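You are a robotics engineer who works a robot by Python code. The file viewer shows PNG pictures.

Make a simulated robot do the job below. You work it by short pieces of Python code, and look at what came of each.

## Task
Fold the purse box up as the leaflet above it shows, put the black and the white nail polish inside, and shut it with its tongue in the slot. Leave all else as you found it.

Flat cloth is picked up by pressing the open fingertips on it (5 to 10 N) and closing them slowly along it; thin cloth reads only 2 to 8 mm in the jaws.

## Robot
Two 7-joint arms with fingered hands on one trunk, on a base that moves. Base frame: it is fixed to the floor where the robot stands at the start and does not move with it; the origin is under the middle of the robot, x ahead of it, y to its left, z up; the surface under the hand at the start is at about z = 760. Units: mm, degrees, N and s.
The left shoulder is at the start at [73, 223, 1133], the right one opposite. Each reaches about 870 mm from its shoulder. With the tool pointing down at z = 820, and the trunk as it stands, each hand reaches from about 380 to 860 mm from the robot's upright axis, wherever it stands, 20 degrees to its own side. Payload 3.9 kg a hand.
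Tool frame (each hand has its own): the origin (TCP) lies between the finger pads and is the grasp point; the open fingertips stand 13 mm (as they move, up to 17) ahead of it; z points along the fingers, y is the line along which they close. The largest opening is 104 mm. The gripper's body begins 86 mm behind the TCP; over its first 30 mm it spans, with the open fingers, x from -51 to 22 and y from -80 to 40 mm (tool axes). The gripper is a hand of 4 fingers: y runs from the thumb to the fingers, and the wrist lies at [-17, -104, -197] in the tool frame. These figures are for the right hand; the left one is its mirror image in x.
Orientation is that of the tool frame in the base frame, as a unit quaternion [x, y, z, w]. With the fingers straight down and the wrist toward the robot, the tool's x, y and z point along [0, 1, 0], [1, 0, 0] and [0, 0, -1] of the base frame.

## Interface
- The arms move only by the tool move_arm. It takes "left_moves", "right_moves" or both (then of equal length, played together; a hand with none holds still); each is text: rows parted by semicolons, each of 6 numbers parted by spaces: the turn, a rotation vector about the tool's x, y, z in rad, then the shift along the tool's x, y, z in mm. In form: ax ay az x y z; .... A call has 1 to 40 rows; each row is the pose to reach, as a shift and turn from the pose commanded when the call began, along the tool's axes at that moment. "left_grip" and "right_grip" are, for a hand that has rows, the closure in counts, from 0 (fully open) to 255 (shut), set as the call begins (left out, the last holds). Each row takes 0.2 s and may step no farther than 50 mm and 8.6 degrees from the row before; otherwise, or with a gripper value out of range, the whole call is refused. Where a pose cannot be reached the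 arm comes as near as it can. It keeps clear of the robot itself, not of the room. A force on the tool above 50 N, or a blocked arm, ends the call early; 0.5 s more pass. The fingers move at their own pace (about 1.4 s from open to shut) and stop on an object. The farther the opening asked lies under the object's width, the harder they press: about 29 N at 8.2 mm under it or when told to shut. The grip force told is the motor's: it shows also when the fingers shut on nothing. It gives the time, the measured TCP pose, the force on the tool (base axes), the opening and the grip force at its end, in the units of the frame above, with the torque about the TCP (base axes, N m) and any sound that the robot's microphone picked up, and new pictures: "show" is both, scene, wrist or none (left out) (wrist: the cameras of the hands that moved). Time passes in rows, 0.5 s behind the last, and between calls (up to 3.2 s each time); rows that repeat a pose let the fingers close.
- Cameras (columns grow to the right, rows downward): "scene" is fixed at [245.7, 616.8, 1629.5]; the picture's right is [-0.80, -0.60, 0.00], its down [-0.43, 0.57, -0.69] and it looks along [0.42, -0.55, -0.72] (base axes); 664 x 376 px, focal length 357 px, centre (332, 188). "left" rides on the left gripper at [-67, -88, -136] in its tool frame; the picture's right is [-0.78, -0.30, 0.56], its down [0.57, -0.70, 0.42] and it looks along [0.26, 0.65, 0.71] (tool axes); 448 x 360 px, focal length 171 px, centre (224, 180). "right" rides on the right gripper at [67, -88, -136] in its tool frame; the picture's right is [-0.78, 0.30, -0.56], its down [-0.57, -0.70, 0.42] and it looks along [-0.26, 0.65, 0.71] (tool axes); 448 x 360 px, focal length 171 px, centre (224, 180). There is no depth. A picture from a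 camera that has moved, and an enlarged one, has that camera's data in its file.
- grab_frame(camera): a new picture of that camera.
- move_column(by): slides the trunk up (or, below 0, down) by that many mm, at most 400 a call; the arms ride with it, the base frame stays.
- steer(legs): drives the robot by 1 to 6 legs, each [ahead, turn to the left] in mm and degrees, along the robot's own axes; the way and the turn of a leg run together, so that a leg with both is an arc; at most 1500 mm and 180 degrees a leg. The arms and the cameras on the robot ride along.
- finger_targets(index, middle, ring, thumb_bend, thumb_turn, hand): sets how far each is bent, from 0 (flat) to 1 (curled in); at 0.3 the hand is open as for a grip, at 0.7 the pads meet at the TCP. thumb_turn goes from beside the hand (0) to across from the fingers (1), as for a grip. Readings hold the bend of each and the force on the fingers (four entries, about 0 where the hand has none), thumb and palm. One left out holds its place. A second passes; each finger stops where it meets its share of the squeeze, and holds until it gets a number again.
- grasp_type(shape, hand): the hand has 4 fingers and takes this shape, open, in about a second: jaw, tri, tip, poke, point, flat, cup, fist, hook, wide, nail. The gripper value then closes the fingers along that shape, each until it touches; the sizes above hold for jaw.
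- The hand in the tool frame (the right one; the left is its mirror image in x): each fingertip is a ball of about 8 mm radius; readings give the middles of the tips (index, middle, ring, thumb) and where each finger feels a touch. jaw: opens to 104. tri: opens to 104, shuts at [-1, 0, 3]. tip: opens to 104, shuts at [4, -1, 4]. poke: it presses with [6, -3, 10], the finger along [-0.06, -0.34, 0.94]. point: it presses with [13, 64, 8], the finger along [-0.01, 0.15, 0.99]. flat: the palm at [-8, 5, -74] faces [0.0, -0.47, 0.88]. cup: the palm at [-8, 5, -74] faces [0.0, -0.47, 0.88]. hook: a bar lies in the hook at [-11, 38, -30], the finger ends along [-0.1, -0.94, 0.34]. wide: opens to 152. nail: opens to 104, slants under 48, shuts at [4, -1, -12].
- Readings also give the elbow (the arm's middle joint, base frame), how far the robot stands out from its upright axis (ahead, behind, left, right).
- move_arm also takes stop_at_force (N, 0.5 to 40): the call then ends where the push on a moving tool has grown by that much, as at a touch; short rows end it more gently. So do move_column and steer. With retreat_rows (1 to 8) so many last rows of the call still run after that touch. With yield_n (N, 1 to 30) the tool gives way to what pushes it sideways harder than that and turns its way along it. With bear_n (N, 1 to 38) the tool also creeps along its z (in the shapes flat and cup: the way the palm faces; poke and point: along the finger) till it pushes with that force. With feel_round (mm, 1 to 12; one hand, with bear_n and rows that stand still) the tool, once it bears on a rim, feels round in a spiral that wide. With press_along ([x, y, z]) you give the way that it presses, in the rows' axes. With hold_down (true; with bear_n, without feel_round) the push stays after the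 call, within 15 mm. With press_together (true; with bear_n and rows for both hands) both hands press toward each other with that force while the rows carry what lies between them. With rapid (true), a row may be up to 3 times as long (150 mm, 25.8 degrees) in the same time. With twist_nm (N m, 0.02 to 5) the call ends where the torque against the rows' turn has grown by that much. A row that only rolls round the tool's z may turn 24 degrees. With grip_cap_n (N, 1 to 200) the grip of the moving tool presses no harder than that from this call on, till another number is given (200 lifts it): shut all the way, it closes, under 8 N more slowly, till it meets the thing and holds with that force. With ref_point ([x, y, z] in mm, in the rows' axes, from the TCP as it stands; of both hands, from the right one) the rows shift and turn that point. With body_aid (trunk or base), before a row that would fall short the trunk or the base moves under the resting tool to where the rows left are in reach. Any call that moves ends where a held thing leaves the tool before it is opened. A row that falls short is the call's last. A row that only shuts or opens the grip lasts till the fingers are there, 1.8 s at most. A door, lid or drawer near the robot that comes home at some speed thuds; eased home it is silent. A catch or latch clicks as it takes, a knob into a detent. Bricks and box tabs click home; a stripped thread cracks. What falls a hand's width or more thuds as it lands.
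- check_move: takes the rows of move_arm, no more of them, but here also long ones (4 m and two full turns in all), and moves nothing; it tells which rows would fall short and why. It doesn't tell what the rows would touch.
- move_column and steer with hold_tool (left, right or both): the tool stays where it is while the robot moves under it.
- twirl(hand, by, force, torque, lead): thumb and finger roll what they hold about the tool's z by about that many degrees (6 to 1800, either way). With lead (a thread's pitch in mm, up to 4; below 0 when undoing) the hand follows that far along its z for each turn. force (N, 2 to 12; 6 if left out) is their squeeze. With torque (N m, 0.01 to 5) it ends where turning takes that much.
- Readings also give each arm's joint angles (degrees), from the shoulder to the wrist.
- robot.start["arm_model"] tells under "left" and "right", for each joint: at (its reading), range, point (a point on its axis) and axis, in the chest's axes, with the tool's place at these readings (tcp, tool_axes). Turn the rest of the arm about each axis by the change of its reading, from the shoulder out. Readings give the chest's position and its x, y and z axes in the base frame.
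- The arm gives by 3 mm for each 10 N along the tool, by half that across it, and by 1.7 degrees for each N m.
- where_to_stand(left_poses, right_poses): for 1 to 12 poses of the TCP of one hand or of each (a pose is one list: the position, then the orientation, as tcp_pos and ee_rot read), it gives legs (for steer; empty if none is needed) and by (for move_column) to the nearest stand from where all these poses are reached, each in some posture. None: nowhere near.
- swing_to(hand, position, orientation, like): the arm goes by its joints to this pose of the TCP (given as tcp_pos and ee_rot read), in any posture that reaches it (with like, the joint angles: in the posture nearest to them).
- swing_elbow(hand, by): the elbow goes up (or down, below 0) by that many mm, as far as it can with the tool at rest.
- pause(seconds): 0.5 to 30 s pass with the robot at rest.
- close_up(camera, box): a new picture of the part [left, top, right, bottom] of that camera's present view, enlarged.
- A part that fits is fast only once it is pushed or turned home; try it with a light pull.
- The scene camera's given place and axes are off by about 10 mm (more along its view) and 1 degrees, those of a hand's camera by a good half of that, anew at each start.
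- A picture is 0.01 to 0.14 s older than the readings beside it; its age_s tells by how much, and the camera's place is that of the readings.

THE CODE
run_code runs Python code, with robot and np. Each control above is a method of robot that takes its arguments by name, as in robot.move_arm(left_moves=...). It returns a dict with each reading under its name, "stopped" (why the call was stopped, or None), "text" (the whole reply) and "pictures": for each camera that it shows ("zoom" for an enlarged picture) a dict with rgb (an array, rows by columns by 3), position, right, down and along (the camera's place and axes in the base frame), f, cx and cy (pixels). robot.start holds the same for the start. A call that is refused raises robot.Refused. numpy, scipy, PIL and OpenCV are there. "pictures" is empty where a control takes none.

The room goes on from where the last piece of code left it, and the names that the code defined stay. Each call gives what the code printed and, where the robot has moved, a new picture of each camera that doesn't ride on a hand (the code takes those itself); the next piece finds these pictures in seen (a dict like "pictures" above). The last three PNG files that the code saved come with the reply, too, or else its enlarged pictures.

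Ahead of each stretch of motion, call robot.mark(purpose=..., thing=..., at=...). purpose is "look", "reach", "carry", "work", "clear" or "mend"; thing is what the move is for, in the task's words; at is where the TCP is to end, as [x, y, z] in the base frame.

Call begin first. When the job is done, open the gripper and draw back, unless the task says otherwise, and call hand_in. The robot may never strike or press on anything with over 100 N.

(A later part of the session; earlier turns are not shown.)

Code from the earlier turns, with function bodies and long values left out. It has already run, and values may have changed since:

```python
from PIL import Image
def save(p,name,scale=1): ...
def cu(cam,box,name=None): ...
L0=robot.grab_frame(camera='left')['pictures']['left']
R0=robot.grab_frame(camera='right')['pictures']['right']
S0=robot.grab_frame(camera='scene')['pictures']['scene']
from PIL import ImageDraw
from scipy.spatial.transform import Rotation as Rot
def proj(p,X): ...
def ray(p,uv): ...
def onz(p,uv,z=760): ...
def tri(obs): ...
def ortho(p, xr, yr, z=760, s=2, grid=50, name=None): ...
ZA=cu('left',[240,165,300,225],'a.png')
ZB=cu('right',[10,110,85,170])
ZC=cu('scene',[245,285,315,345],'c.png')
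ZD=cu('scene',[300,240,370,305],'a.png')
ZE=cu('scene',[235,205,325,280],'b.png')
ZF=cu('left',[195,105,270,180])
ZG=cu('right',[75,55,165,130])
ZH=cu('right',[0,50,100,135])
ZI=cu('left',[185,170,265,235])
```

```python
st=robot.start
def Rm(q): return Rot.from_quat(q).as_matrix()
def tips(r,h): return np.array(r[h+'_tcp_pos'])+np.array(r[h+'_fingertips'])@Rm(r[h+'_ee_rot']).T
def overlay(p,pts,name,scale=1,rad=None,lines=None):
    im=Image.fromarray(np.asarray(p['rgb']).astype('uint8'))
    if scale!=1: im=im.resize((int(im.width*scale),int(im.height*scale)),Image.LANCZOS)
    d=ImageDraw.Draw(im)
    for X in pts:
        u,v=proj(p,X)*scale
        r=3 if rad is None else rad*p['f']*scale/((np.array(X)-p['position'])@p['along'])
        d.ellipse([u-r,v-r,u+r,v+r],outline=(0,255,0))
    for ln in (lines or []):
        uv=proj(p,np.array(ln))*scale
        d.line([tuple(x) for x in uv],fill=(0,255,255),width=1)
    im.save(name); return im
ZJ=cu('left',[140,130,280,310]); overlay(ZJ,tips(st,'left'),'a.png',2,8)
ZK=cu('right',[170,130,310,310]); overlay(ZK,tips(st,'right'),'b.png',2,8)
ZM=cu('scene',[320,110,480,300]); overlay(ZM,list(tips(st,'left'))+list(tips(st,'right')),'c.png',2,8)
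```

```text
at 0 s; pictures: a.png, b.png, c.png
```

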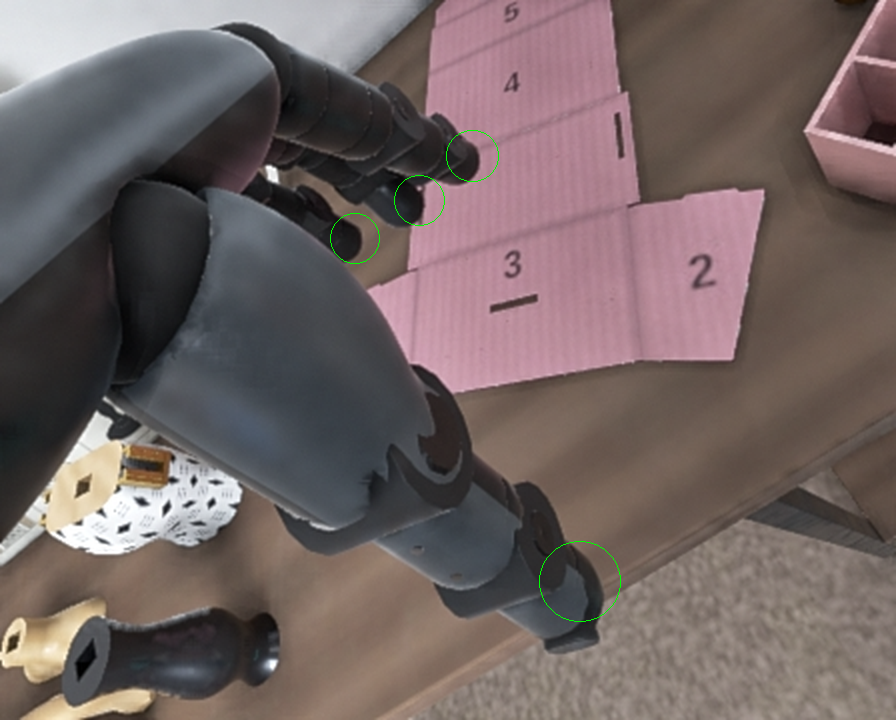

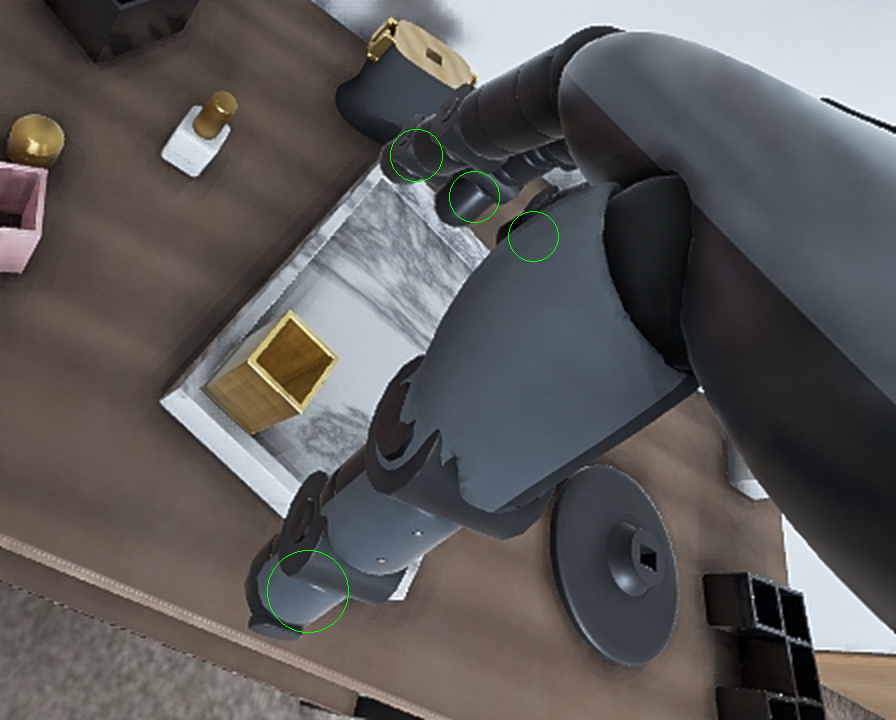

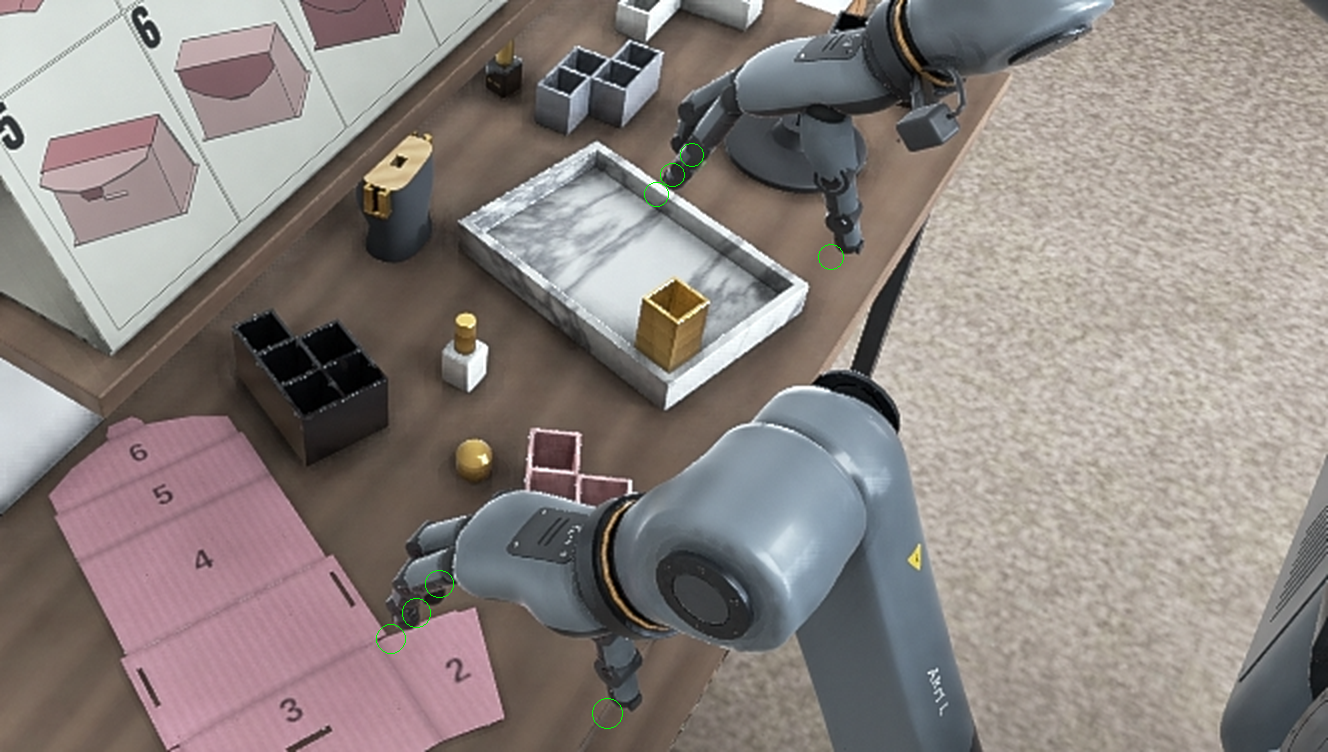

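```python
from scipy.optimize import least_squares
CAL={'scene':np.zeros(6),'left':np.zeros(6),'right':np.zeros(6)}
def corr(p,c):
    B=np.array([p['right'],p['down'],p['along']],float).T
    u,_,vt=np.linalg.svd(B); B=u@vt
    q=dict(p); q['position']=np.asarray(p['position'],float)+B@c[:3]
    B2=B@Rot.from_rotvec(np.radians(c[3:])).as_matrix()
    q['right'],q['down'],q['along']=B2[:,0],B2[:,1],B2[:,2]
    return q
def C(p,cam): return corr(p,CAL[cam])
OBS=[] # name, cam, pic, uv, sigma(px)
def ob(cam,p,sc,sig=1.0,**k):
    for n,uv in k.items(): OBS.append((n,cam,{a:b for a,b in p.items() if a!='rgb'},np.array(uv,float)/sc,sig))
ob('left',ZA,2,fRob=(680,148),fRot=(584,662),cRt=(311,661),cRb=(268,203),bFR=(304,186),tabR1=(440,166),tabR2=(591,146),sR_ni=(241,57),sR_no=(258,52))
ob('right',ZB,2,fRob=(637,606),bFR=(495,259),cRb=(448,226),tabR1=(557,391),tabR2=(621,529),sR_ni=(688,169),sR_no=(703,186))
ob('scene',ZD,1,fRob=(432,136),fRot=(474,298),cRt=(384,331),cRb=(289,184),bFR=(301,177),bBR=(223,59),sR_ni=(250,135),sR_no=(258,131),sR_fi=(218,86),sR_fo=(226,83),s3_a=(155,343),s3_b=(160,351),s3_c=(220,308),s3_d=(224,316),tabR2=(404,141))
ob('scene',ZC,1,fLob=(163,196),fLot=(317,334),cLt=(410,259),cLb=(315,85),bFL=(298,90),tabL1=(244,129),tabL2=(190,169),s3_a=(485,90),s3_b=(490,99),s3_c=(554,52),s3_d=(560,61),sL_no=(280,23),sL_ni=(288,19))
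ob('scene',ZE,1,bBR=(514,227),bBL=(246,359),p5L=(161,178),p5R=(400,71),p6L=(154,152),p6R=(381,52),p6R2=(335,51),p6L2=(184,117),tgL=(230,65),tgR=(262,52),tgLb=(229,82),tgRb=(276,61),bFR=(581,329))
ob('left',ZF,2,bBR=(664,460),p5L=(194,310),p5R=(606,103),p6L=(204,264),p6R=(593,64),p6R2=(520,68),tgL=(360,104),tgR=(409,77),tgLb=(347,136),tgRb=(425,93),sR_fi=(631,512),sR_fo=(646,509),sR_ni=(641,621),sR_no=(656,617))
ob('right',ZG,2,bBR=(205,657),p5L=(380,123),p6L=(453,132),p6L2=(551,197),tgL=(700,296),tgR=(735,346),tgLb=(652,286),tgRb=(714,364),sR_fi=(119,633),sR_fo=(128,646))
ob('right',ZH,2,bBR=(803,621),bBL=(420,124),bFR=(434,689),cRb=(403,667),sR_fi=(724,601),sR_fo=(733,613),sR_ni=(572,627),sR_no=(582,640),sL_no=(191,135),sL_ni=(201,150))
ob('left',ZI,2,bFR=(814,116),cRb=(780,131),cRt=(819,554),bFL=(172,304),cLb=(196,302),tabL1=(92,345),s3_a=(398,404),s3_b=(398,424),s3_c=(529,371),s3_d=(530,392),sL_ni=(211,180),sL_no=(200,182))
FIX={}
for h in ('left','right'):
    for i,X in enumerate(tips(st,h)): FIX[h[0]+str(i)]=X
ob('left',ZJ,2,3,l0=(455,160),l1=(399,203),l2=(337,240)); ob('left',ZJ,2,6,l3=(565,598))
ob('right',ZK,2,3,r0=(405,160),r1=(461,201),r2=(521,240)); ob('right',ZK,2,6,r3=(290,598))
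ob('scene',ZM,2,2.5,l3=(626,697),r0=(672,177),r3=(850,241)); ob('scene',ZD,1,4,l2=(332,151),l0=(372,117))
def BA(planar=(),zprior=None,verbose=True):
    from collections import Counter
    names=sorted({o[0] for o in OBS if o[0] not in FIX})
    cnt={n:len({(o[1],tuple(np.round(o[2]['position']))) for o in OBS if o[0]==n}) for n in names}
    names=[n for n in names if cnt[n]>1]
    X0=[tri([(C(o[2],o[1]),o[3]) for o in OBS if o[0]==n])[0] for n in names]
    cams=['scene','left','right']
    x0=np.concatenate([CAL[c] for c in cams]+X0+[[761.5]])
    def f(x):
        cs={c:x[6*i:6*i+6] for i,c in enumerate(cams)}
        P=dict(FIX); P.update({n:x[18+3*i:21+3*i] for i,n in enumerate(names)})
        res=[]
        for n,c,p,uv,s in OBS:
            if n in P: res+=list((proj(corr(p,cs[c]),P[n])-uv)/s)
        res+=list(cs['scene']/[7,7,12,.7,.7,.7])+list(cs['left']/[4,4,6,.45,.45,.45])+list(cs['right']/[4,4,6,.45,.45,.45])
        for n in planar:
            if n in P: res.append((P[n][2]-x[-1])/0.3)
        res.append((x[-1]-761.5)/(zprior or 5))
        return np.array(res)
    s=least_squares(f,x0,loss='soft_l1',f_scale=1.5)
    for i,c in enumerate(cams): CAL[c]=s.x[6*i:6*i+6]
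    P={n:s.x[18+3*i:21+3*i] for i,n in enumerate(names)}
    if verbose: print('rms',np.sqrt(np.mean(s.fun**2)),'z',s.x[-1]); print({c:np.round(CAL[c],2).tolist() for c in cams})
    return P
planar=['bFR','bFL','bBR','bBL','sR_ni','sR_no','sR_fi','sR_fo','sL_ni','sL_no']
P=BA(planar)
for n,v in P.items(): print(n,v)
```

```text
rms 0.8875534795492849 z 763.2505991497529
{'scene': [3.73, 6.6, -0.92, -0.24, -0.87, -0.13], 'left': [3.01, -2.63, 1.99, -0.2, 0.59, 0.06], 'right': [3.06, -1.36, -3.07, -0.12, -0.01, -0.23]}
bBL [697.9 347.  763.2]
bBR [636.9 193.8 763.2]
bFL [626.3 375.4 763.2]
bFR [565.8 222.2 763. ]
cLb [622.7 369.3 762.5]
cRb [566.4 229.3 763.9]
cRt [487.9 261.4 763.2]
fRob [529.2 166.9 763.6]
fRot [465.1 223.7 763.1]
p5L [823.8 293.  761.9]
p5R [765.  148.7 763.5]
p6L [840.8 282.8 762.3]
p6L2 [845.5 254.1 762.5]
p6R [785.1 144.2 762.6]
p6R2 [808.5 161.1 762.5]
s3_a [565.2 328.4 763.3]
s3_b [561.  330.  763.3]
s3_c [553.2 298.1 763.8]
s3_d [549.  299.7 763.6]
sL_ni [651.7 355.  763.2]
sL_no [653.2 358.5 763.4]
sR_fi [628.9 207.6 763.3]
sR_fo [627.1 204.1 763.3]
sR_ni [598.5 219.8 763.3]
sR_no [597.1 216.2 763.4]
tabL1 [632.  400.8 762.4]
tabR1 [552.6 200.2 763.1]
tabR2 [538.5 177.6 763.8]
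tgL [853.2 208.5 762.2]
tgLb [843.8 218.2 761.8]
tgR [843.6 189.9 763.7]
tgRb [832.1 189.1 762.5]
at 0 s; pictures: none, as the robot has not moved
```

```python
S0c=C(S0,'scene')
for n in ('fLob','fLot','cLt','tabL2','sR_fi'):
    o=[o for o in OBS if o[0]==n][0]; P.setdefault(n,onz(C(o[2],o[1]),o[3],763.2))
O0=(P['bFL']+P['bFR'])/2
ev=(P['bBL']+P['bBR'])/2-O0; eu=(P['bFL']-P['bFR']+P['bBL']-P['bBR'])
print(np.degrees(np.arctan2(ev[1],ev[0])),np.degrees(np.arctan2(eu[1],eu[0]))-90,O0)
th0=np.arctan2(eu[1],eu[0])-np.pi/2
ev=np.array([np.cos(th0),np.sin(th0),0]);eu=np.array([-np.sin(th0),np.cos(th0),0])
for n,v in P.items(): print(n,round((v-O0)@ev,1),round((v-O0)@eu,1))
ortho(S0c,(330,930),(-750,650),z=761,s=1,name='a.png')
Z1=cu('scene',[340,95,430,150],'b.png')
Z2=cu('scene',[325,175,385,235],'c.png')
```

```text
-21.675816617055265 -21.631111085728307 [596.  298.8 763.1]
bBL 76.9 82.4
bBR 76.7 -82.5
bFL -0.1 82.3
bFR 0.1 -82.3
cLb -1.2 75.3
cRb -1.9 -75.5
cRt -86.8 -74.6
fRob -13.5 -147.2
fRot -94.1 -118.0
p5L 213.9 78.6
p5R 212.4 -77.2
p6L 233.4 75.3
p6L2 248.3 50.4
p6R 232.8 -74.0
p6R2 248.2 -49.7
s3_a -39.5 16.1
s3_b -44.0 16.1
s3_c -39.6 -16.5
s3_d -44.1 -16.5
sL_ni 31.0 72.8
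sL_no 31.1 76.6
sR_fi 64.1 -72.6
sR_fo 63.8 -76.6
sR_ni 31.4 -72.5
sR_no 31.4 -76.4
tabL1 -4.1 108.2
tabR1 -4.0 -107.7
tabR2 -8.8 -133.9
tgL 272.3 10.8
tgLb 260.0 16.4
tgR 270.2 -10.0
tgRb 259.8 -14.9
fLob -13.8 147.1
fLot -94.8 117.0
cLt -87.0 73.8
tabL2 -8.9 133.6
at 0 s; pictures: a.png, b.png, c.png
```

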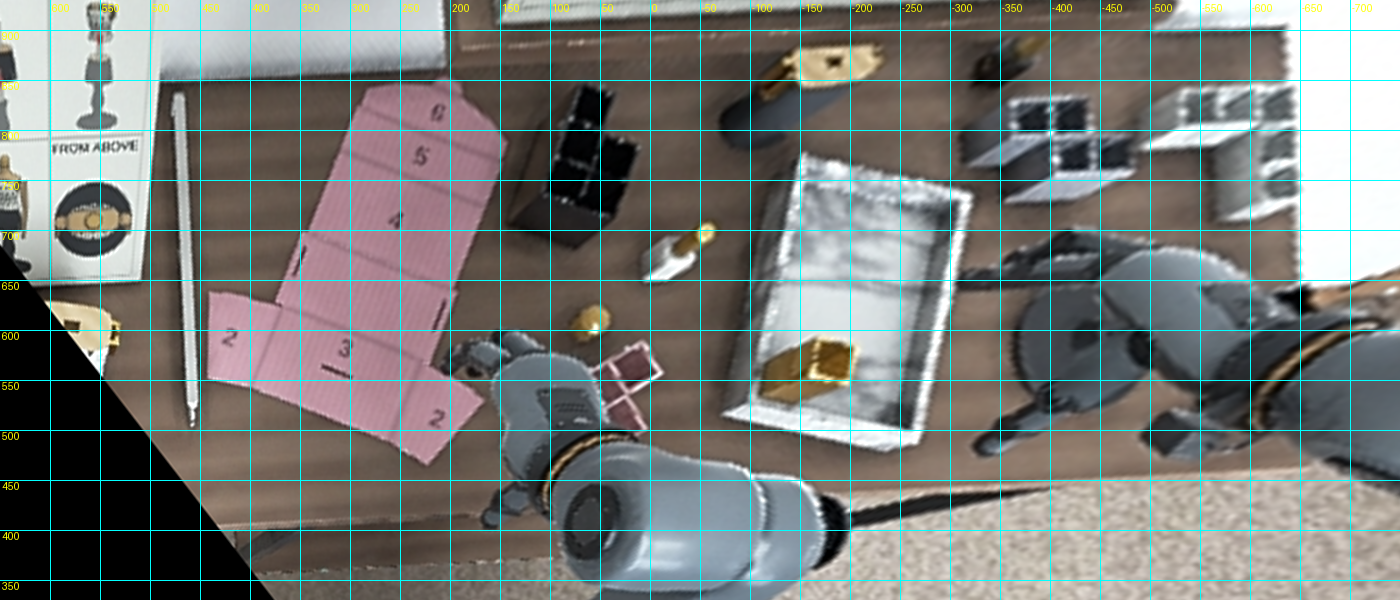

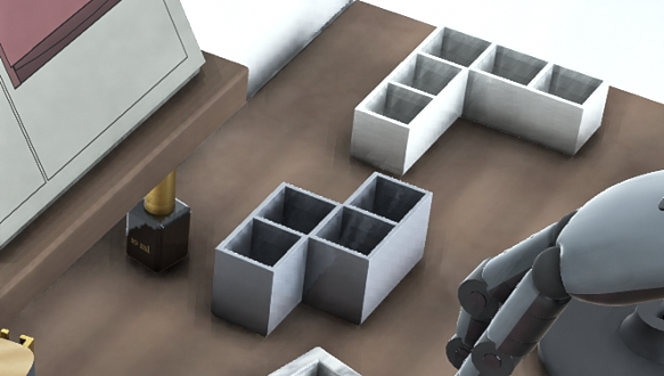

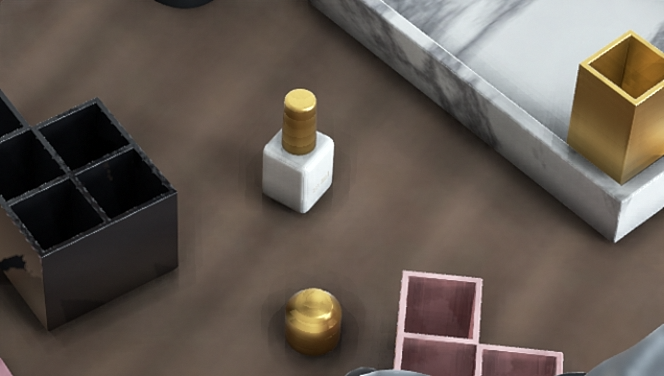

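```python
Z3=cu('left',[230,20,390,190]); save(Z3,'a.png',2)
Z4=cu('right',[50,90,210,225]); save(Z4,'b.png',2)
Z5=cu('scene',[170,100,390,240]); save(Z5,'c.png',1.5)
```

```text
at 0 s; pictures: a.png, b.png, c.png
```

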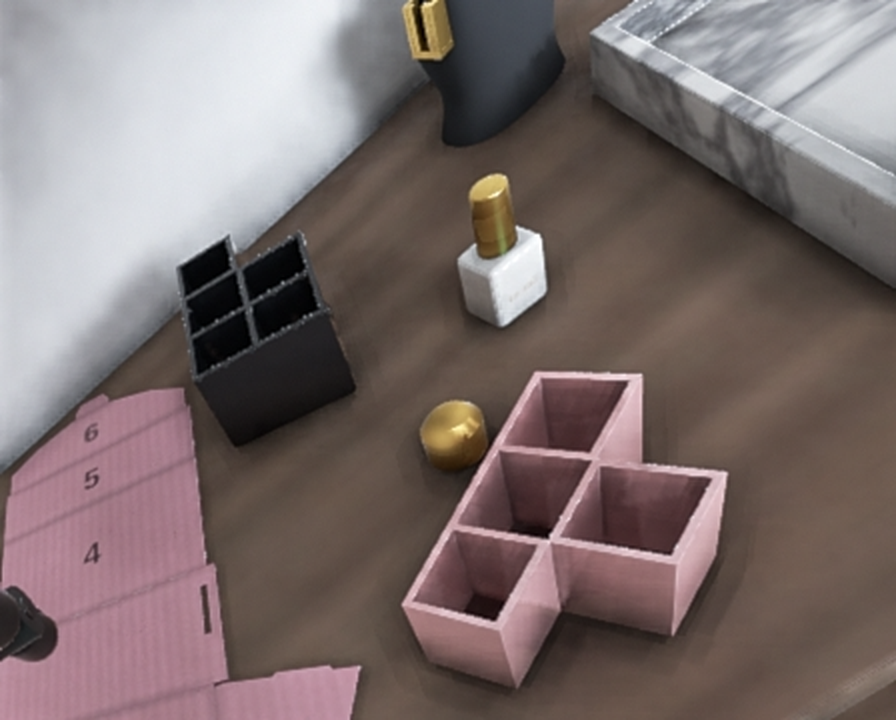

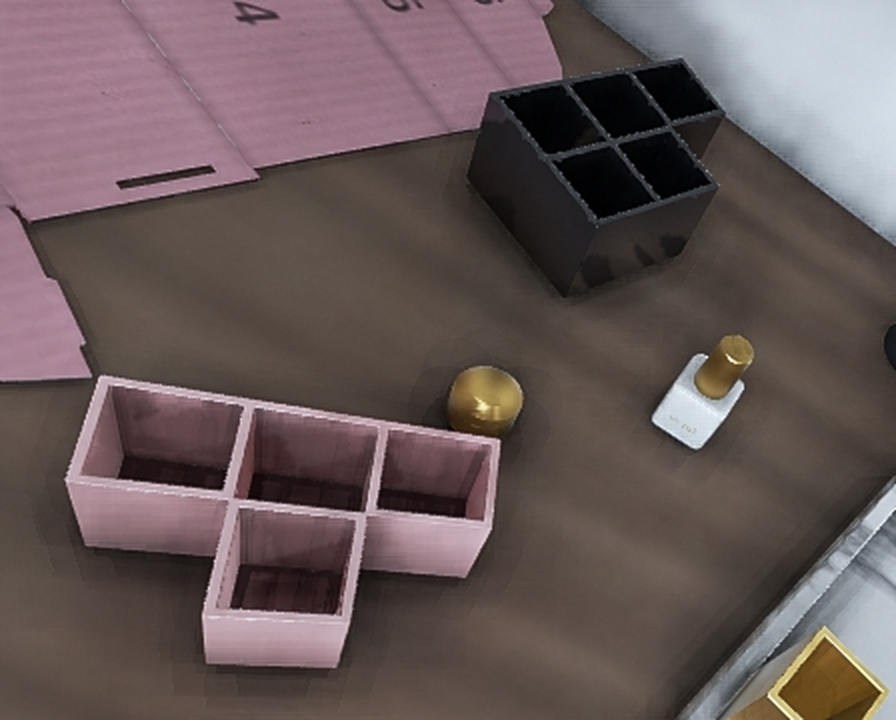

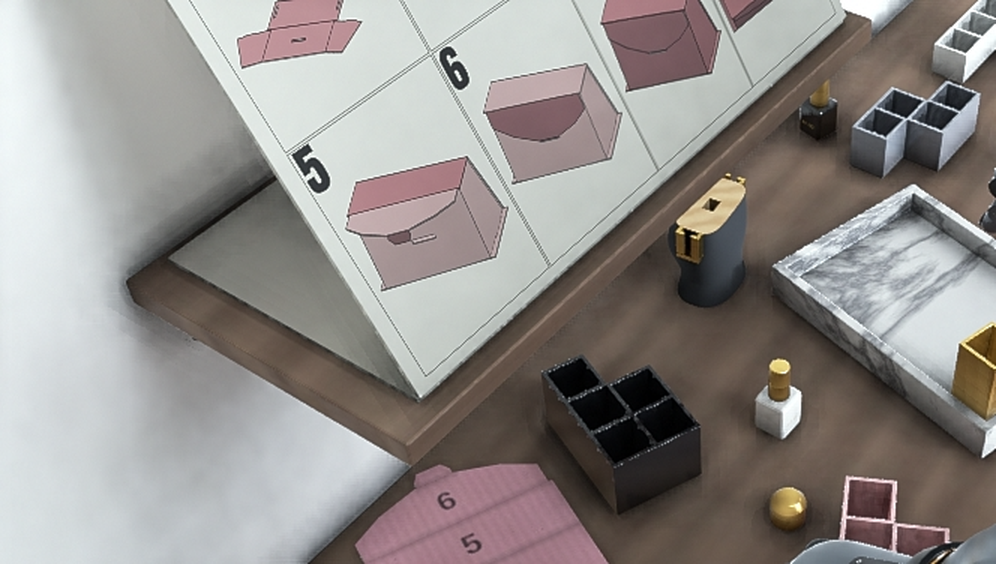

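```python
L0c=C(L0,'left');R0c=C(R0,'right')
z3,z4,z5,z2,z1=C(Z3,'left'),C(Z4,'right'),C(Z5,'scene'),C(Z2,'scene'),C(Z1,'scene')
def T(*a): return tri([(p,np.array(uv,float)/s) for p,s,uv in a])
print('white cap top',T((z3,2,(490,186)),(z4,2,(735,349)),(z2,1,(300,99))))
print('white bottom corner near-left',T((z3,2,(502,327)),(z2,1,(304,214)),(z4,2,(651,418))))
print('white bottom near right',onz(z4,(696/2,450/2),761),onz(z3,(547/2,288/2),761),onz(z2,(262,191),761))
print('white shoulder corner',T((z3,2,(493,272)),(z2,1,(301,166))))
for n,a,b in [('pk1',(404,606),(100,377)),('pk2',(497,623),(66,480)),('pk3',(535,372),(501,439)),('pk4',(642,374),(493,527)),('pk5',(727,472),(350,618)),('pk6',(676,560),(203,614)),('bk1',(196,380),(491,94)),('bk2',(329,307),(598,222)),('bk3',(178,268),(684,59)),('bk4',(302,232),(718,187)),('ball',(454,434),(485,400))]:
    print(n,T((z3,2,a),(z4,2,b)))
print('shelf left front top',T((z5,1.5,(405,446)),(L0c,2,(118,188))))
print('shelf left front bot',T((z5,1.5,(408,463)),(L0c,2,(143,207))))
print('shelf right front top',T((z1,1,(248,68)),(R0c,2,(617,213))))
print('shelf right front bot',T((z1,1,(246,102)),(R0c,2,(600,228))))
print('black polish base',[onz(z1,u,761) for u in [(159,276),(189,259),(127,258)]])
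print('wall',[onz(R0c,np.array(u)/2,761) for u in [(110,32),(300,177),(420,272)]],[onz(L0c,np.array(u)/2,761) for u in [(370,290),(600,88)]])
print('edge',[onz(R0c,np.array(u)/2,761) for u in [(5,428),(380,578),(660,695)]],[onz(L0c,np.array(u)/2,761) for u in [(893,322),(600,495),(200,720)]])
ortho(L0c,(330,930),(-300,1000),z=761,s=1,name='a.png')
ZS=cu('scene',[180,265,310,376],'b.png')
```

```text
white cap top (array([661. ,  -2.8, 829.2]), [0.7, 1.2, 1.1])
white bottom corner near-left (array([648.2,   9.7, 764.6]), [0.5, 0.2, 0.3])
white bottom near right [650.5 -16.  761. ] [654.1 -19.4 761. ] [676.1   7.8 761. ]
white shoulder corner (array([654.6,   5.1, 792.3]), [0.2, 0.2])
pk1 (array([511.2, 142.9, 814.6]), [0.1, 0.1])
pk2 (array([480.6, 124.5, 818.6]), [1.0, 1.0])
pk3 (array([567.8,  46.1, 814.9]), [0.0, 0.0])
pk4 (array([536.4,  28. , 815.5]), [0.1, 0.1])
pk5 (array([484.8,  42.6, 816.4]), [0.8, 0.8])
pk6 (array([466.6,  73.5, 817.5]), [0.4, 0.4])
bk1 (array([701.4, 143.9, 821.4]), [0.1, 0.1])
bk2 (array([675.1,  75.2, 824. ]), [1.0, 1.0])
bk3 (array([809.2, 106.1, 819. ]), [0.3, 0.3])
bk4 (array([745.4,  50.4, 820.8]), [0.1, 0.1])
ball (array([601.2,  67.2, 773.9]), [0.3, 0.3])
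shelf left front top (array([ 646.2,  348.9, 1078.5]), [0.3, 0.3])
shelf left front bot (array([ 646.3,  350.1, 1064.2]), [1.0, 1.0])
shelf right front top (array([ 667.5, -104.5, 1080. ]), [0.3, 0.3])
shelf right front bot (array([ 667.2, -105. , 1064.4]), [0.2, 0.2])
black polish base [array([ 842.1, -320.5,  761. ]), array([ 837.4, -343.9,  761. ]), array([ 866.3, -323.2,  761. ])]
wall [array([842.9, 467.3, 761. ]), array([856.6, 197.1, 761. ]), array([860.8, -33.5, 761. ])] [array([874.9, 378.6, 761. ]), array([877.7, -86.7, 761. ])]
edge [array([416.9, 155.2, 761. ]), array([ 436.2, -170.2,  761. ]), array([ 458.7, -647.3,  761. ])] [array([422. ,  -0.9, 761. ]), array([412.4, 221.2, 761. ]), array([399.2, 766.2, 761. ])]
at 0 s; pictures: a.png, b.png
```

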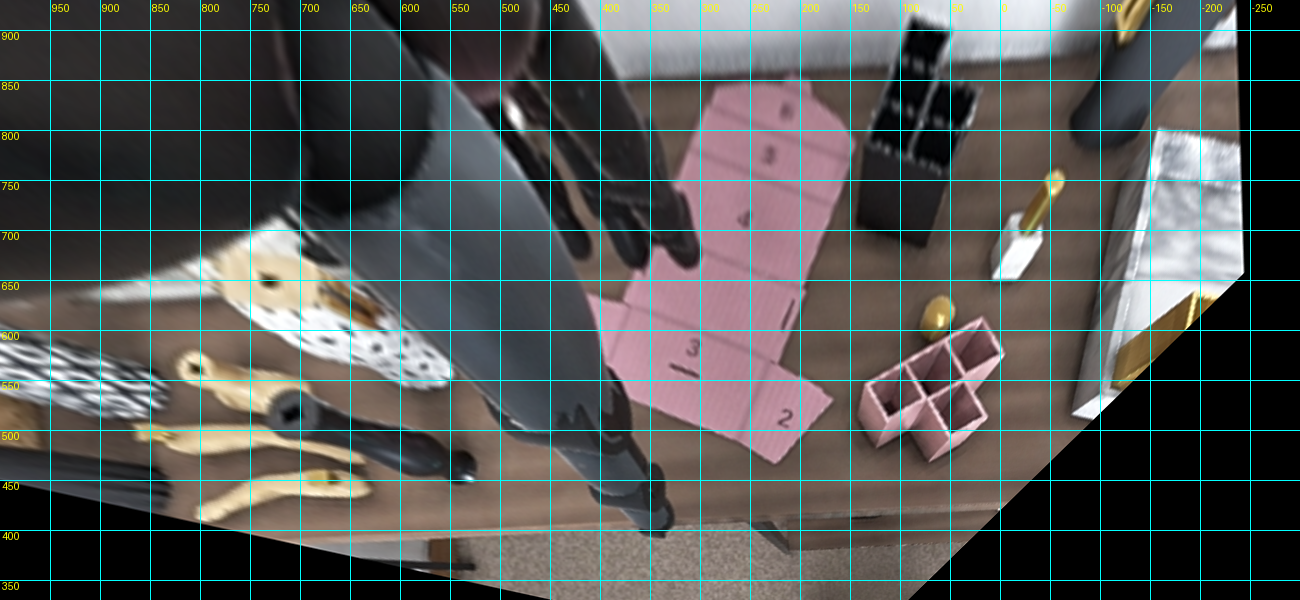

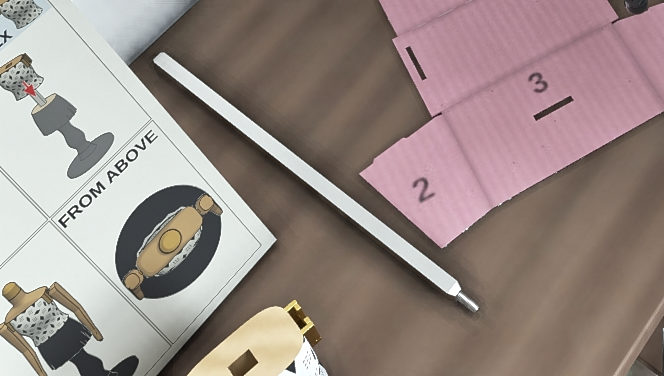

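```python
z=cu('scene',[235,128,295,180]); save(z,'a.png',2)
z=cu('scene',[268,85,365,150]); save(z,'b.png',2)
z=cu('scene',[270,8,345,72]); save(z,'c.png',2)
```

```text
at 0 s; pictures: a.png, b.png, c.png
```

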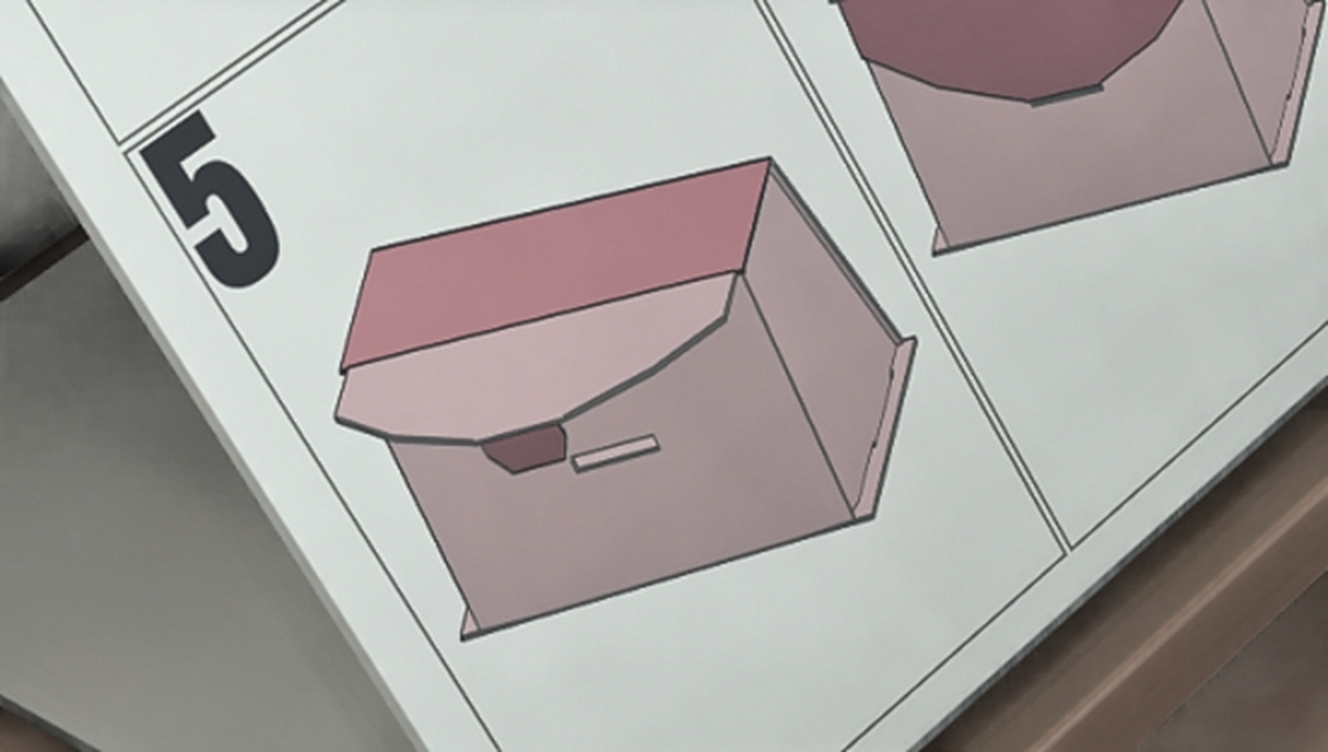

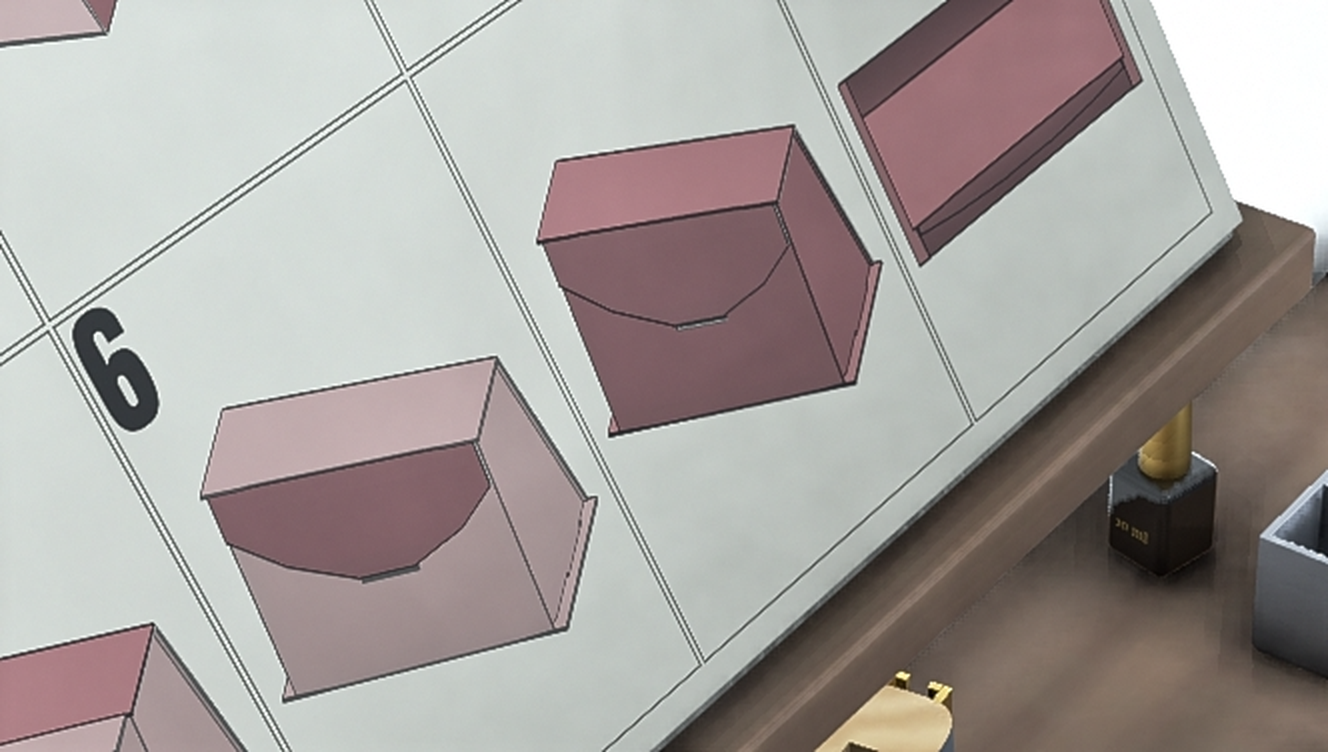

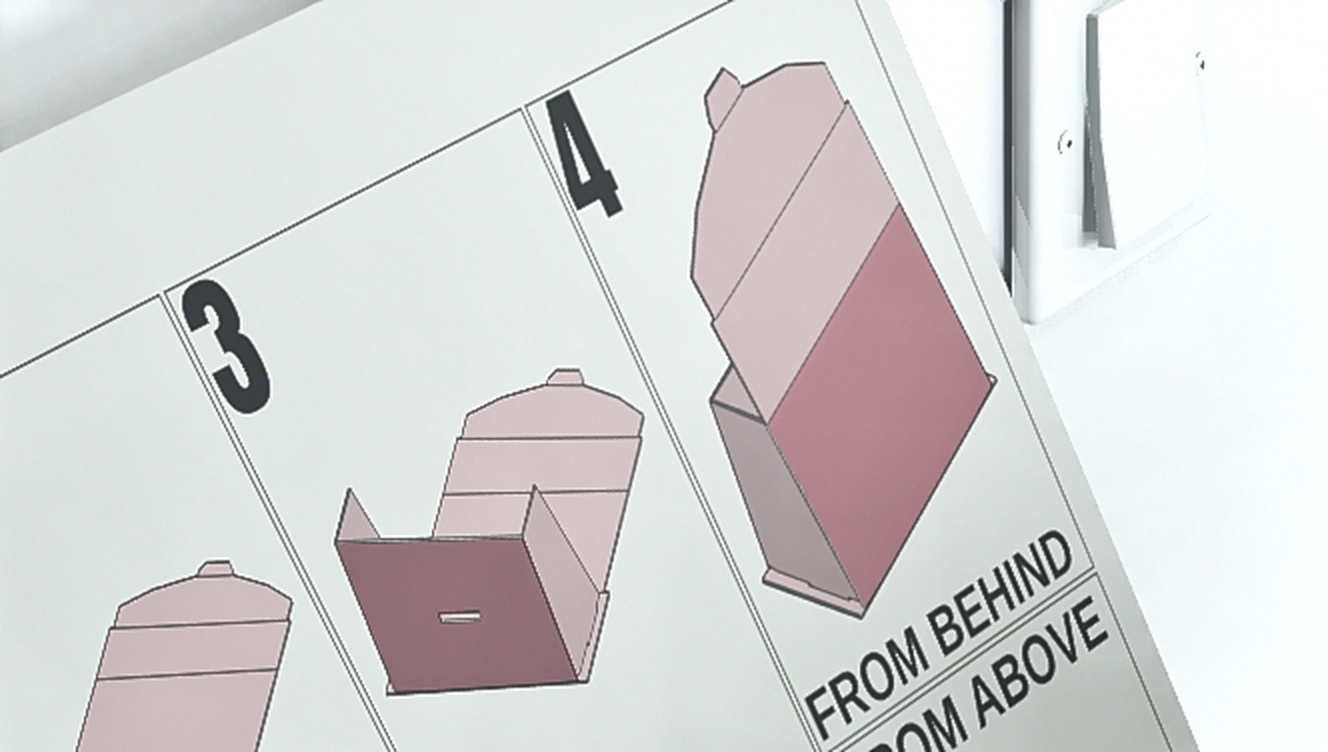

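```python
AM=st['arm_model']
def rv(v): return Rot.from_rotvec(np.asarray(v,float)).as_matrix()
def Rx(a): return rv([np.radians(a),0,0])
def Ry(a): return rv([0,np.radians(a),0])
def Rz(a): return rv([0,0,np.radians(a)])
def H(R=np.eye(3),p=(0,0,0)):
    M=np.eye(4);M[:3,:3]=R;M[:3,3]=p;return M
def about(R,c): c=np.asarray(c,float); return H(R,c-R@c)
inv=np.linalg.inv
def ap(M,X): return np.asarray(X,float)@M[:3,:3].T+M[:3,3]
ARM={}
for h in ('left','right'):
    m=AM[h]; A=np.array(m['axis']);A/=np.linalg.norm(A,axis=1)[:,None]
    u,_,vt=np.linalg.svd(np.array(m['tool_axes']).T)
    ARM[h]=dict(q0=np.array(m['at']),A=A,P=np.array(m['point']),rng=np.array(m['range']),T0=H(u@vt,m['tcp']))
def rod(a,t):
    K=np.array([[0,-a[2],a[1]],[a[2],0,-a[0]],[-a[1],a[0],0]]);return np.eye(3)+np.sin(t)*K+(1-np.cos(t))*K@K
def fk(h,q):
    a=ARM[h];R=np.eye(3);t=np.zeros(3);pts=[];axs=[]
    for i in range(7):
        pts.append(R@a['P'][i]+t);axs.append(R@a['A'][i])
        Ri=rod(a['A'][i],np.radians(q[i]-a['q0'][i])); t=t+R@(a['P'][i]-Ri@a['P'][i]);R=R@Ri
    return H(R,t)@a['T0'],np.array(pts),np.array(axs)
def ik(h,Tc,q,iters=40,null=0.0,elb=None):
    q=np.array(q,float);rg=ARM[h]['rng'];mid=rg.mean(1);half=(rg[:,1]-rg[:,0])/2
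    for it in range(iters):
        Tq,pts,axs=fk(h,q)
        e=np.concatenate([(Tc[:3,3]-Tq[:3,3])/300,Rot.from_matrix(Tc[:3,:3]@Tq[:3,:3].T).as_rotvec()])
        J=np.concatenate([np.cross(axs,Tq[:3,3]-pts).T/300,axs.T])
        Ji=J.T@inv(J@J.T+1e-4*np.eye(6)); dq=Ji@e
        if null and it<iters-6:
            s=(q-mid)/half; g=-(s**5)*null
            dq=dq+(np.eye(7)-Ji@J)@g
        n=np.abs(dq).max()
        if n>0.3: dq*=0.3/n
        q=np.clip(q+np.degrees(dq),rg[:,0],rg[:,1])
        if not null and np.linalg.norm(e)<1e-4: break
    Tq,pts,_=fk(h,q)
    err=np.linalg.norm(Tc[:3,3]-Tq[:3,3])+300*np.linalg.norm(Rot.from_matrix(Tc[:3,:3]@Tq[:3,:3].T).as_rotvec())
    return q,err,pts
def margin(h,q): rg=ARM[h]['rng']; return np.minimum(q-rg[:,0],rg[:,1]-q)
# flap grasp in box frame (x=v,y=u,z up, origin on front crease)
def flap_pose(h,a2,a3,v=-68,r=25,psi=5):
    s=1 if h=='left' else -1
    R0=np.array([[0,0,1],[1,0,0],[0,1,0]],float)  # x=+Y,y=+Z,z=+X
    G=H(Rz(-s*psi)@R0,(v,s*(75+r),0))
    return H(Ry(a3))@about(Rx(s*a2),(0,s*75,0))@G
seq=[(a,0) for a in range(0,90,15)]+[(90,a) for a in range(0,101,10)]
for D in (480,560,640):
  for zc in (1133,1030,930,850):
    B=H(p=(D+40,0,762-zc)); q=np.array([0,20,0,90,0,30,0.]);out=[];worst=99;em=0
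    for a2,a3 in seq:
        q,err,pts=ik('left',B@flap_pose('left',a2,a3),q,iters=25,null=0.5); worst=min(worst,margin('left',q).min());em=max(em,err)
        if (a2,a3) in((0,0),(90,0),(90,100)): out.append(np.round(q).astype(int).tolist())
    print(D,zc,round(worst),round(em,1),out)
```

```text
480 1133 11 0.0 [[-18, 11, -39, 86, 24, 69, -30], [-27, 26, -38, 119, -7, 4, -76], [55, 42, -50, 82, 104, -78, -45]]
480 1030 0 0.0 [[-27, 13, -38, 110, 22, 52, -34], [-22, 38, -36, 130, -46, -6, -26], [63, 48, -48, 87, 111, -83, -37]]
480 930 0 150.0 [[-34, 6, -36, 128, 14, 35, -33], [8, 74, -50, 144, -50, -31, 13], [73, 50, -46, 86, 118, -89, -32]]
480 850 0 223.3 [[-38, -4, -39, 137, -4, 22, -23], [21, 92, -46, 144, -33, -36, 20], [82, 51, -45, 81, 123, -94, -29]]
560 1133 22 0.0 [[-6, 8, -36, 76, 28, 66, -28], [-12, 25, -36, 110, 0, 1, -75], [67, 24, -47, 44, 101, -86, -61]]
560 1030 12 0.0 [[-14, 9, -33, 101, 27, 48, -34], [-7, 35, -37, 123, -19, -11, -45], [74, 33, -49, 54, 108, -90, -51]]
560 930 6 0.0 [[-19, 3, -30, 119, 23, 30, -36], [16, 64, -47, 132, -36, -25, 3], [83, 35, -49, 52, 114, -96, -46]]
560 850 2 0.0 [[-20, -8, -29, 128, 10, 15, -31], [43, 83, -60, 139, -28, -31, 20], [93, 33, -49, 43, 116, -103, -45]]
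640 1133 16 79.3 [[9, 5, -33, 60, 32, 67, -26], [2, 24, -36, 98, 8, 1, -74], [77, 13, -40, 18, 91, -90, -72]]
640 1030 7 66.5 [[0, 7, -29, 89, 32, 47, -33], [5, 31, -35, 113, 3, -13, -62], [81, 19, -37, 26, 92, -97, -63]]
640 930 5 68.5 [[-3, 2, -24, 107, 32, 29, -39], [16, 45, -37, 122, -2, -23, -39], [90, 21, -34, 24, 91, -104, -59]]
640 850 6 84.4 [[-3, -8, -20, 116, 24, 13, -38], [35, 64, -46, 126, -7, -26, -11], [101, 20, -33, 14, 91, -109, -59]]
at 0 s; pictures: none, as the robot has not moved
```

```python
last=dict(st)
def meas(h,r=None):
    r=r or last; return H(Rm(r[h+'_ee_rot']),r[h+'_tcp_pos'])
CMD={h:meas(h) for h in ('left','right')}
RD=np.array([[0,1,0],[1,0,0],[0,0,-1.]])
def ang(A,B): return np.degrees(np.linalg.norm(Rot.from_matrix(A[:3,:3].T@B[:3,:3]).as_rotvec()))
def lerp(A,B,t):
    w=Rot.from_matrix(A[:3,:3].T@B[:3,:3]).as_rotvec()
    return H(A[:3,:3]@rv(w*t),A[:3,3]*(1-t)+B[:3,3]*t)
def dense(W,mm=30,deg=6,blend=0):
    # polyline of poses, corners rounded by 'blend' (share of legs)
    if blend and len(W)>2:
        V=[W[0]]
        for i in range(1,len(W)-1):
            a=lerp(W[i],W[i-1],blend);b=lerp(W[i],W[i+1],blend)
            V+=[lerp(lerp(a,W[i],t),lerp(W[i],b,t),t) for t in np.linspace(0,1,7)]
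        W=V+[W[-1]]
    c=np.array([0]+[max(np.linalg.norm(W[i+1][:3,3]-W[i][:3,3])/mm,ang(W[i],W[i+1])/deg,1e-6) for i in range(len(W)-1)]).cumsum()
    return W,c
def ease(n,k=0.2):
    t=np.linspace(0,1,401); v=np.clip(np.minimum(t,1-t)/k,0.15,1); s=np.cumsum(v);s=(s-s[0])/(s[-1]-s[0])
    return np.interp(np.arange(1,n+1)/n,t,s)
def path(W,mm=30,deg=6,blend=0.35,n=None):
    W,c=dense(W,mm,deg,blend)
    n=n or max(1,int(np.ceil(c[-1]*1.22)))
    out=[]
    for s in ease(n)*c[-1]:
        i=min(np.searchsorted(c,s,side='right')-1,len(W)-2); out.append(lerp(W[i],W[i+1],min(1,(s-c[i])/(c[i+1]-c[i]))))
    return out
def rows(h,L):
    Ti=inv(CMD[h]);o=[]
    for Tt in L:
        D=Ti@Tt; o.append(' '.join('%.5f'%v for v in Rot.from_matrix(D[:3,:3]).as_rotvec())+' '+' '.join('%.2f'%v for v in D[:3,3]))
    return '; '.join(o)
def rep(r,hs=('left','right')):
    print('t',r.get('time_s'),'stopped:',r.get('stopped'),{k:v for k,v in r.items() if 'sound' in k})
    for h in hs:
        M=meas(h,r)
        print(' ',h,'pos',M[:3,3],'dcmd',M[:3,3]-CMD[h][:3,3],'dang %.1f'%ang(M,CMD[h]),'F',r[h+'_wrist_force'],'T',r[h+'_ft_torque'],'w',r[h+'_grip_width'],'gf',r[h+'_gripper_force'],'ff',r[h+'_finger forces'],'q',np.round(r[h+'_joint angles']).astype(int).tolist())
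    ex=[l for l in r['text'].split('\n') if not l.startswith(('left_','right_','time_s','trunk travel','robot x','stands out','chest'))]
    if ex: print('  |',' | '.join(ex))
LOG=[]
def upd(r,sync=()):
    global last
    last=r; LOG.append({k:v for k,v in r.items() if k!='pictures'})
    for h in sync: CMD[h]=meas(h,r)
    return r
def go(left=None,right=None,quiet=False,**k):
    a={}
    if left is not None and right is not None:
        n=max(len(left),len(right)); left=list(left)+[left[-1]]*(n-len(left)); right=list(right)+[right[-1]]*(n-len(right))
    if left is not None: a['left_moves']=rows('left',left)
    if right is not None: a['right_moves']=rows('right',right)
    r=robot.move_arm(**a,**k); upd(r); hs=[]
    for h,L in (('left',left),('right',right)):
        if L is None: continue
        hs.append(h); CMD[h]=L[-1].copy()
    if not quiet or r['stopped']: rep(r,hs)
    for h in hs:
        if r['stopped'] or any(x in k for x in('bear_n','yield_n')) or np.linalg.norm(meas(h)[:3,3]-CMD[h][:3,3])>12: CMD[h]=meas(h)
    return r
def chk(left=None,right=None):
    a={}
    if left is not None: a['left_moves']=rows('left',left)
    if right is not None: a['right_moves']=rows('right',right)
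    r=robot.check_move(**a); print(r['text']); return r
def pic(cam):
    p=robot.grab_frame(camera=cam)['pictures'][cam]; return p
# blank outline in its frame
def mir(pts): return pts+[(v,-u) for v,u in pts[::-1]]
OUT=mir([(-87,75),(-94.4,117.5),(-13.6,147.1),(-9,134),(-4,108),(-1,75),(0,82.4),(77,82.4),(77,78),(213,78),(213,75),(233,75),(248,50),(260,16),(272,10.5)])
B0=H(Rz(np.degrees(th0)),(O0[0],O0[1],763.1))
THT=2.5
EDGE=np.array([409.8,305,763.1])
B1=H(Rz(THT),EDGE+Rz(THT)@np.array([36,0,0]))
G0=H(RD@Rx(1.0),(50,-8,11.5))
def blank_at(t):
    a=lerp(B0@G0,B1@G0,t); return a@inv(G0)
im=ortho(S0c,(330,900),(0,650),z=762,s=1.5,grid=0); d=ImageDraw.Draw(im)
for t in (0,.25,.5,.75,1):
    X=ap(blank_at(t),[(v,u,0) for v,u in OUT+OUT[:1]]); d.line([((650-y)*1.5,(900-x)*1.5) for x,y,z in X],fill=(0,255,255))
pk=[(511,143),(481,125),(500,93),(467,74),(485,43),(518,60),(536,28),(568,46),(511,143)]
d.line([((650-y)*1.5,(900-x)*1.5) for x,y in pk],fill=(255,0,0))
d.line([((650-y)*1.5,(900-(409.8-0.0437*(y-305)))*1.5) for y in (0,650)],fill=(255,255,0))
im.save('a.png')
print(ap(B0@G0,st['left_fingertips']))
Wp=[CMD['left'],H(p=(0,0,20))@B0@G0]
chk(left=path(Wp)+[B0@G0]+path([B0@G0,B1@G0]))
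```

```text
[[691.  239.8 770.3]
 [699.1 261.3 769.2]
 [707.8 284.  773.8]
 [584.5 295.2 774.1]]
every row is in reach
left fingertips at the last pose, as now bent (base frame): [[555.0, 292.0, 771.0], [555.0, 315.0, 770.0], [554.0, 339.0, 774.0], [436.0, 299.0, 775.0]]
at 0 s; pictures: scene, a.png
```

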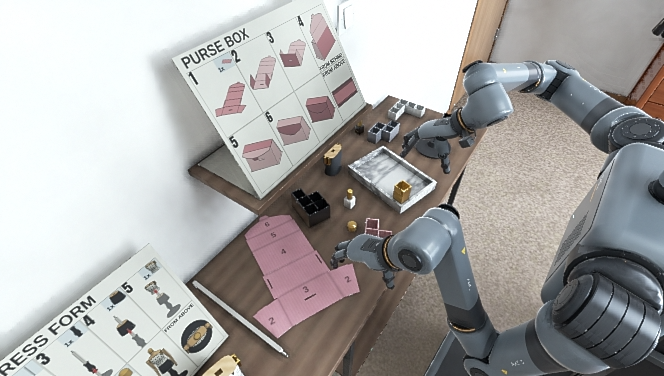

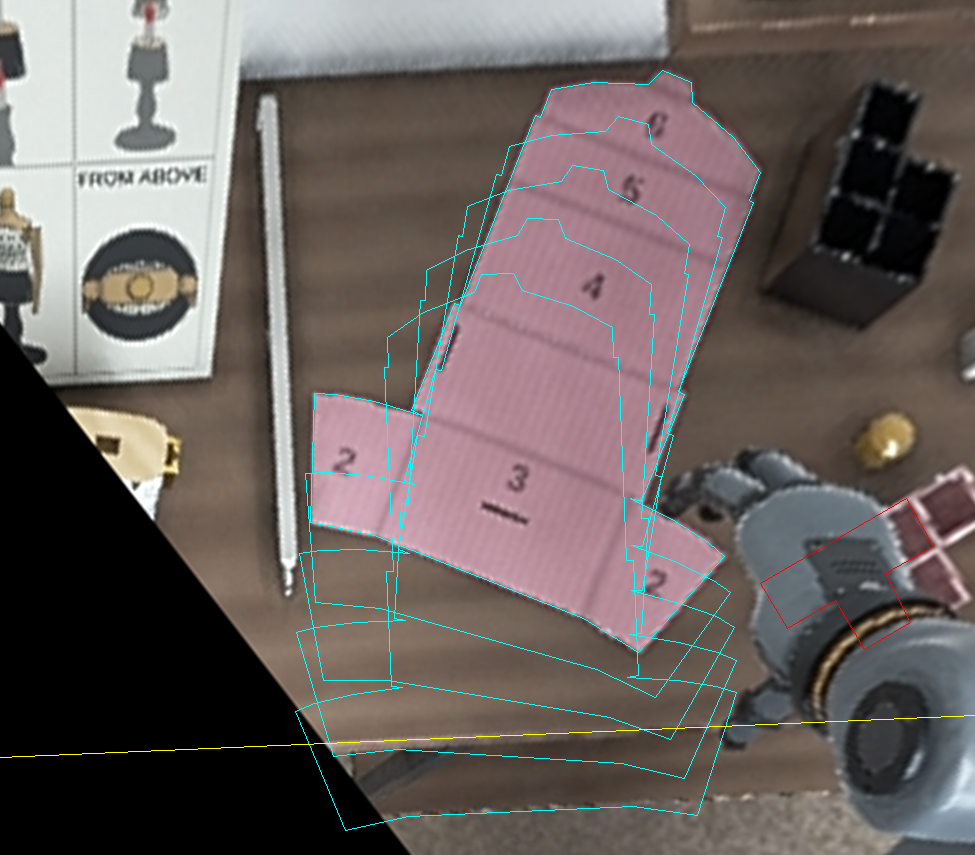

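```python
EDGE=np.array([410.0,301,763.1]); B1=H(Rz(THT),EDGE+Rz(THT)@np.array([36,0,0]))
G0=H(RD@Rx(-1.3),(50,-6,11))
Tp=B0@G0
robot.mark(purpose='reach',thing='purse box blank',at=Tp[:3,3].tolist())
hov=H(p=(0,0,14))@Tp
mid=lerp(CMD['left'],hov,0.85); mid[2,3]=hov[2,3]+70
r=go(left=path([CMD['left'],mid,hov],mm=35),show='wrist')
L1=r['pictures']['left']; save(L1,'a.png',2)
print(tips(last,'left'))
```

```text
t 2.4 stopped: None {}
  left pos [643.9 275.2 786.5] dcmd [ 3.6  0.4 -1.6] dang 0.3 F [0.4, 0.8, 0.0] T [0.02, 0.02, 0.02] w 103.8 gf 0.1 ff [0.0, 0.0, 0.0, 0.0, 0.1, 0.1] q [22, 17, 1, 92, 28, -75, -14]
  | left joints allow a turn about the tool's z of: [90.0, -150.0]
[[695.6 242.2 784.7]
 [703.6 263.8 783.6]
 [712.1 286.6 788.1]
 [588.8 297.3 783.5]]
at 2 s; pictures: scene, a.png
```

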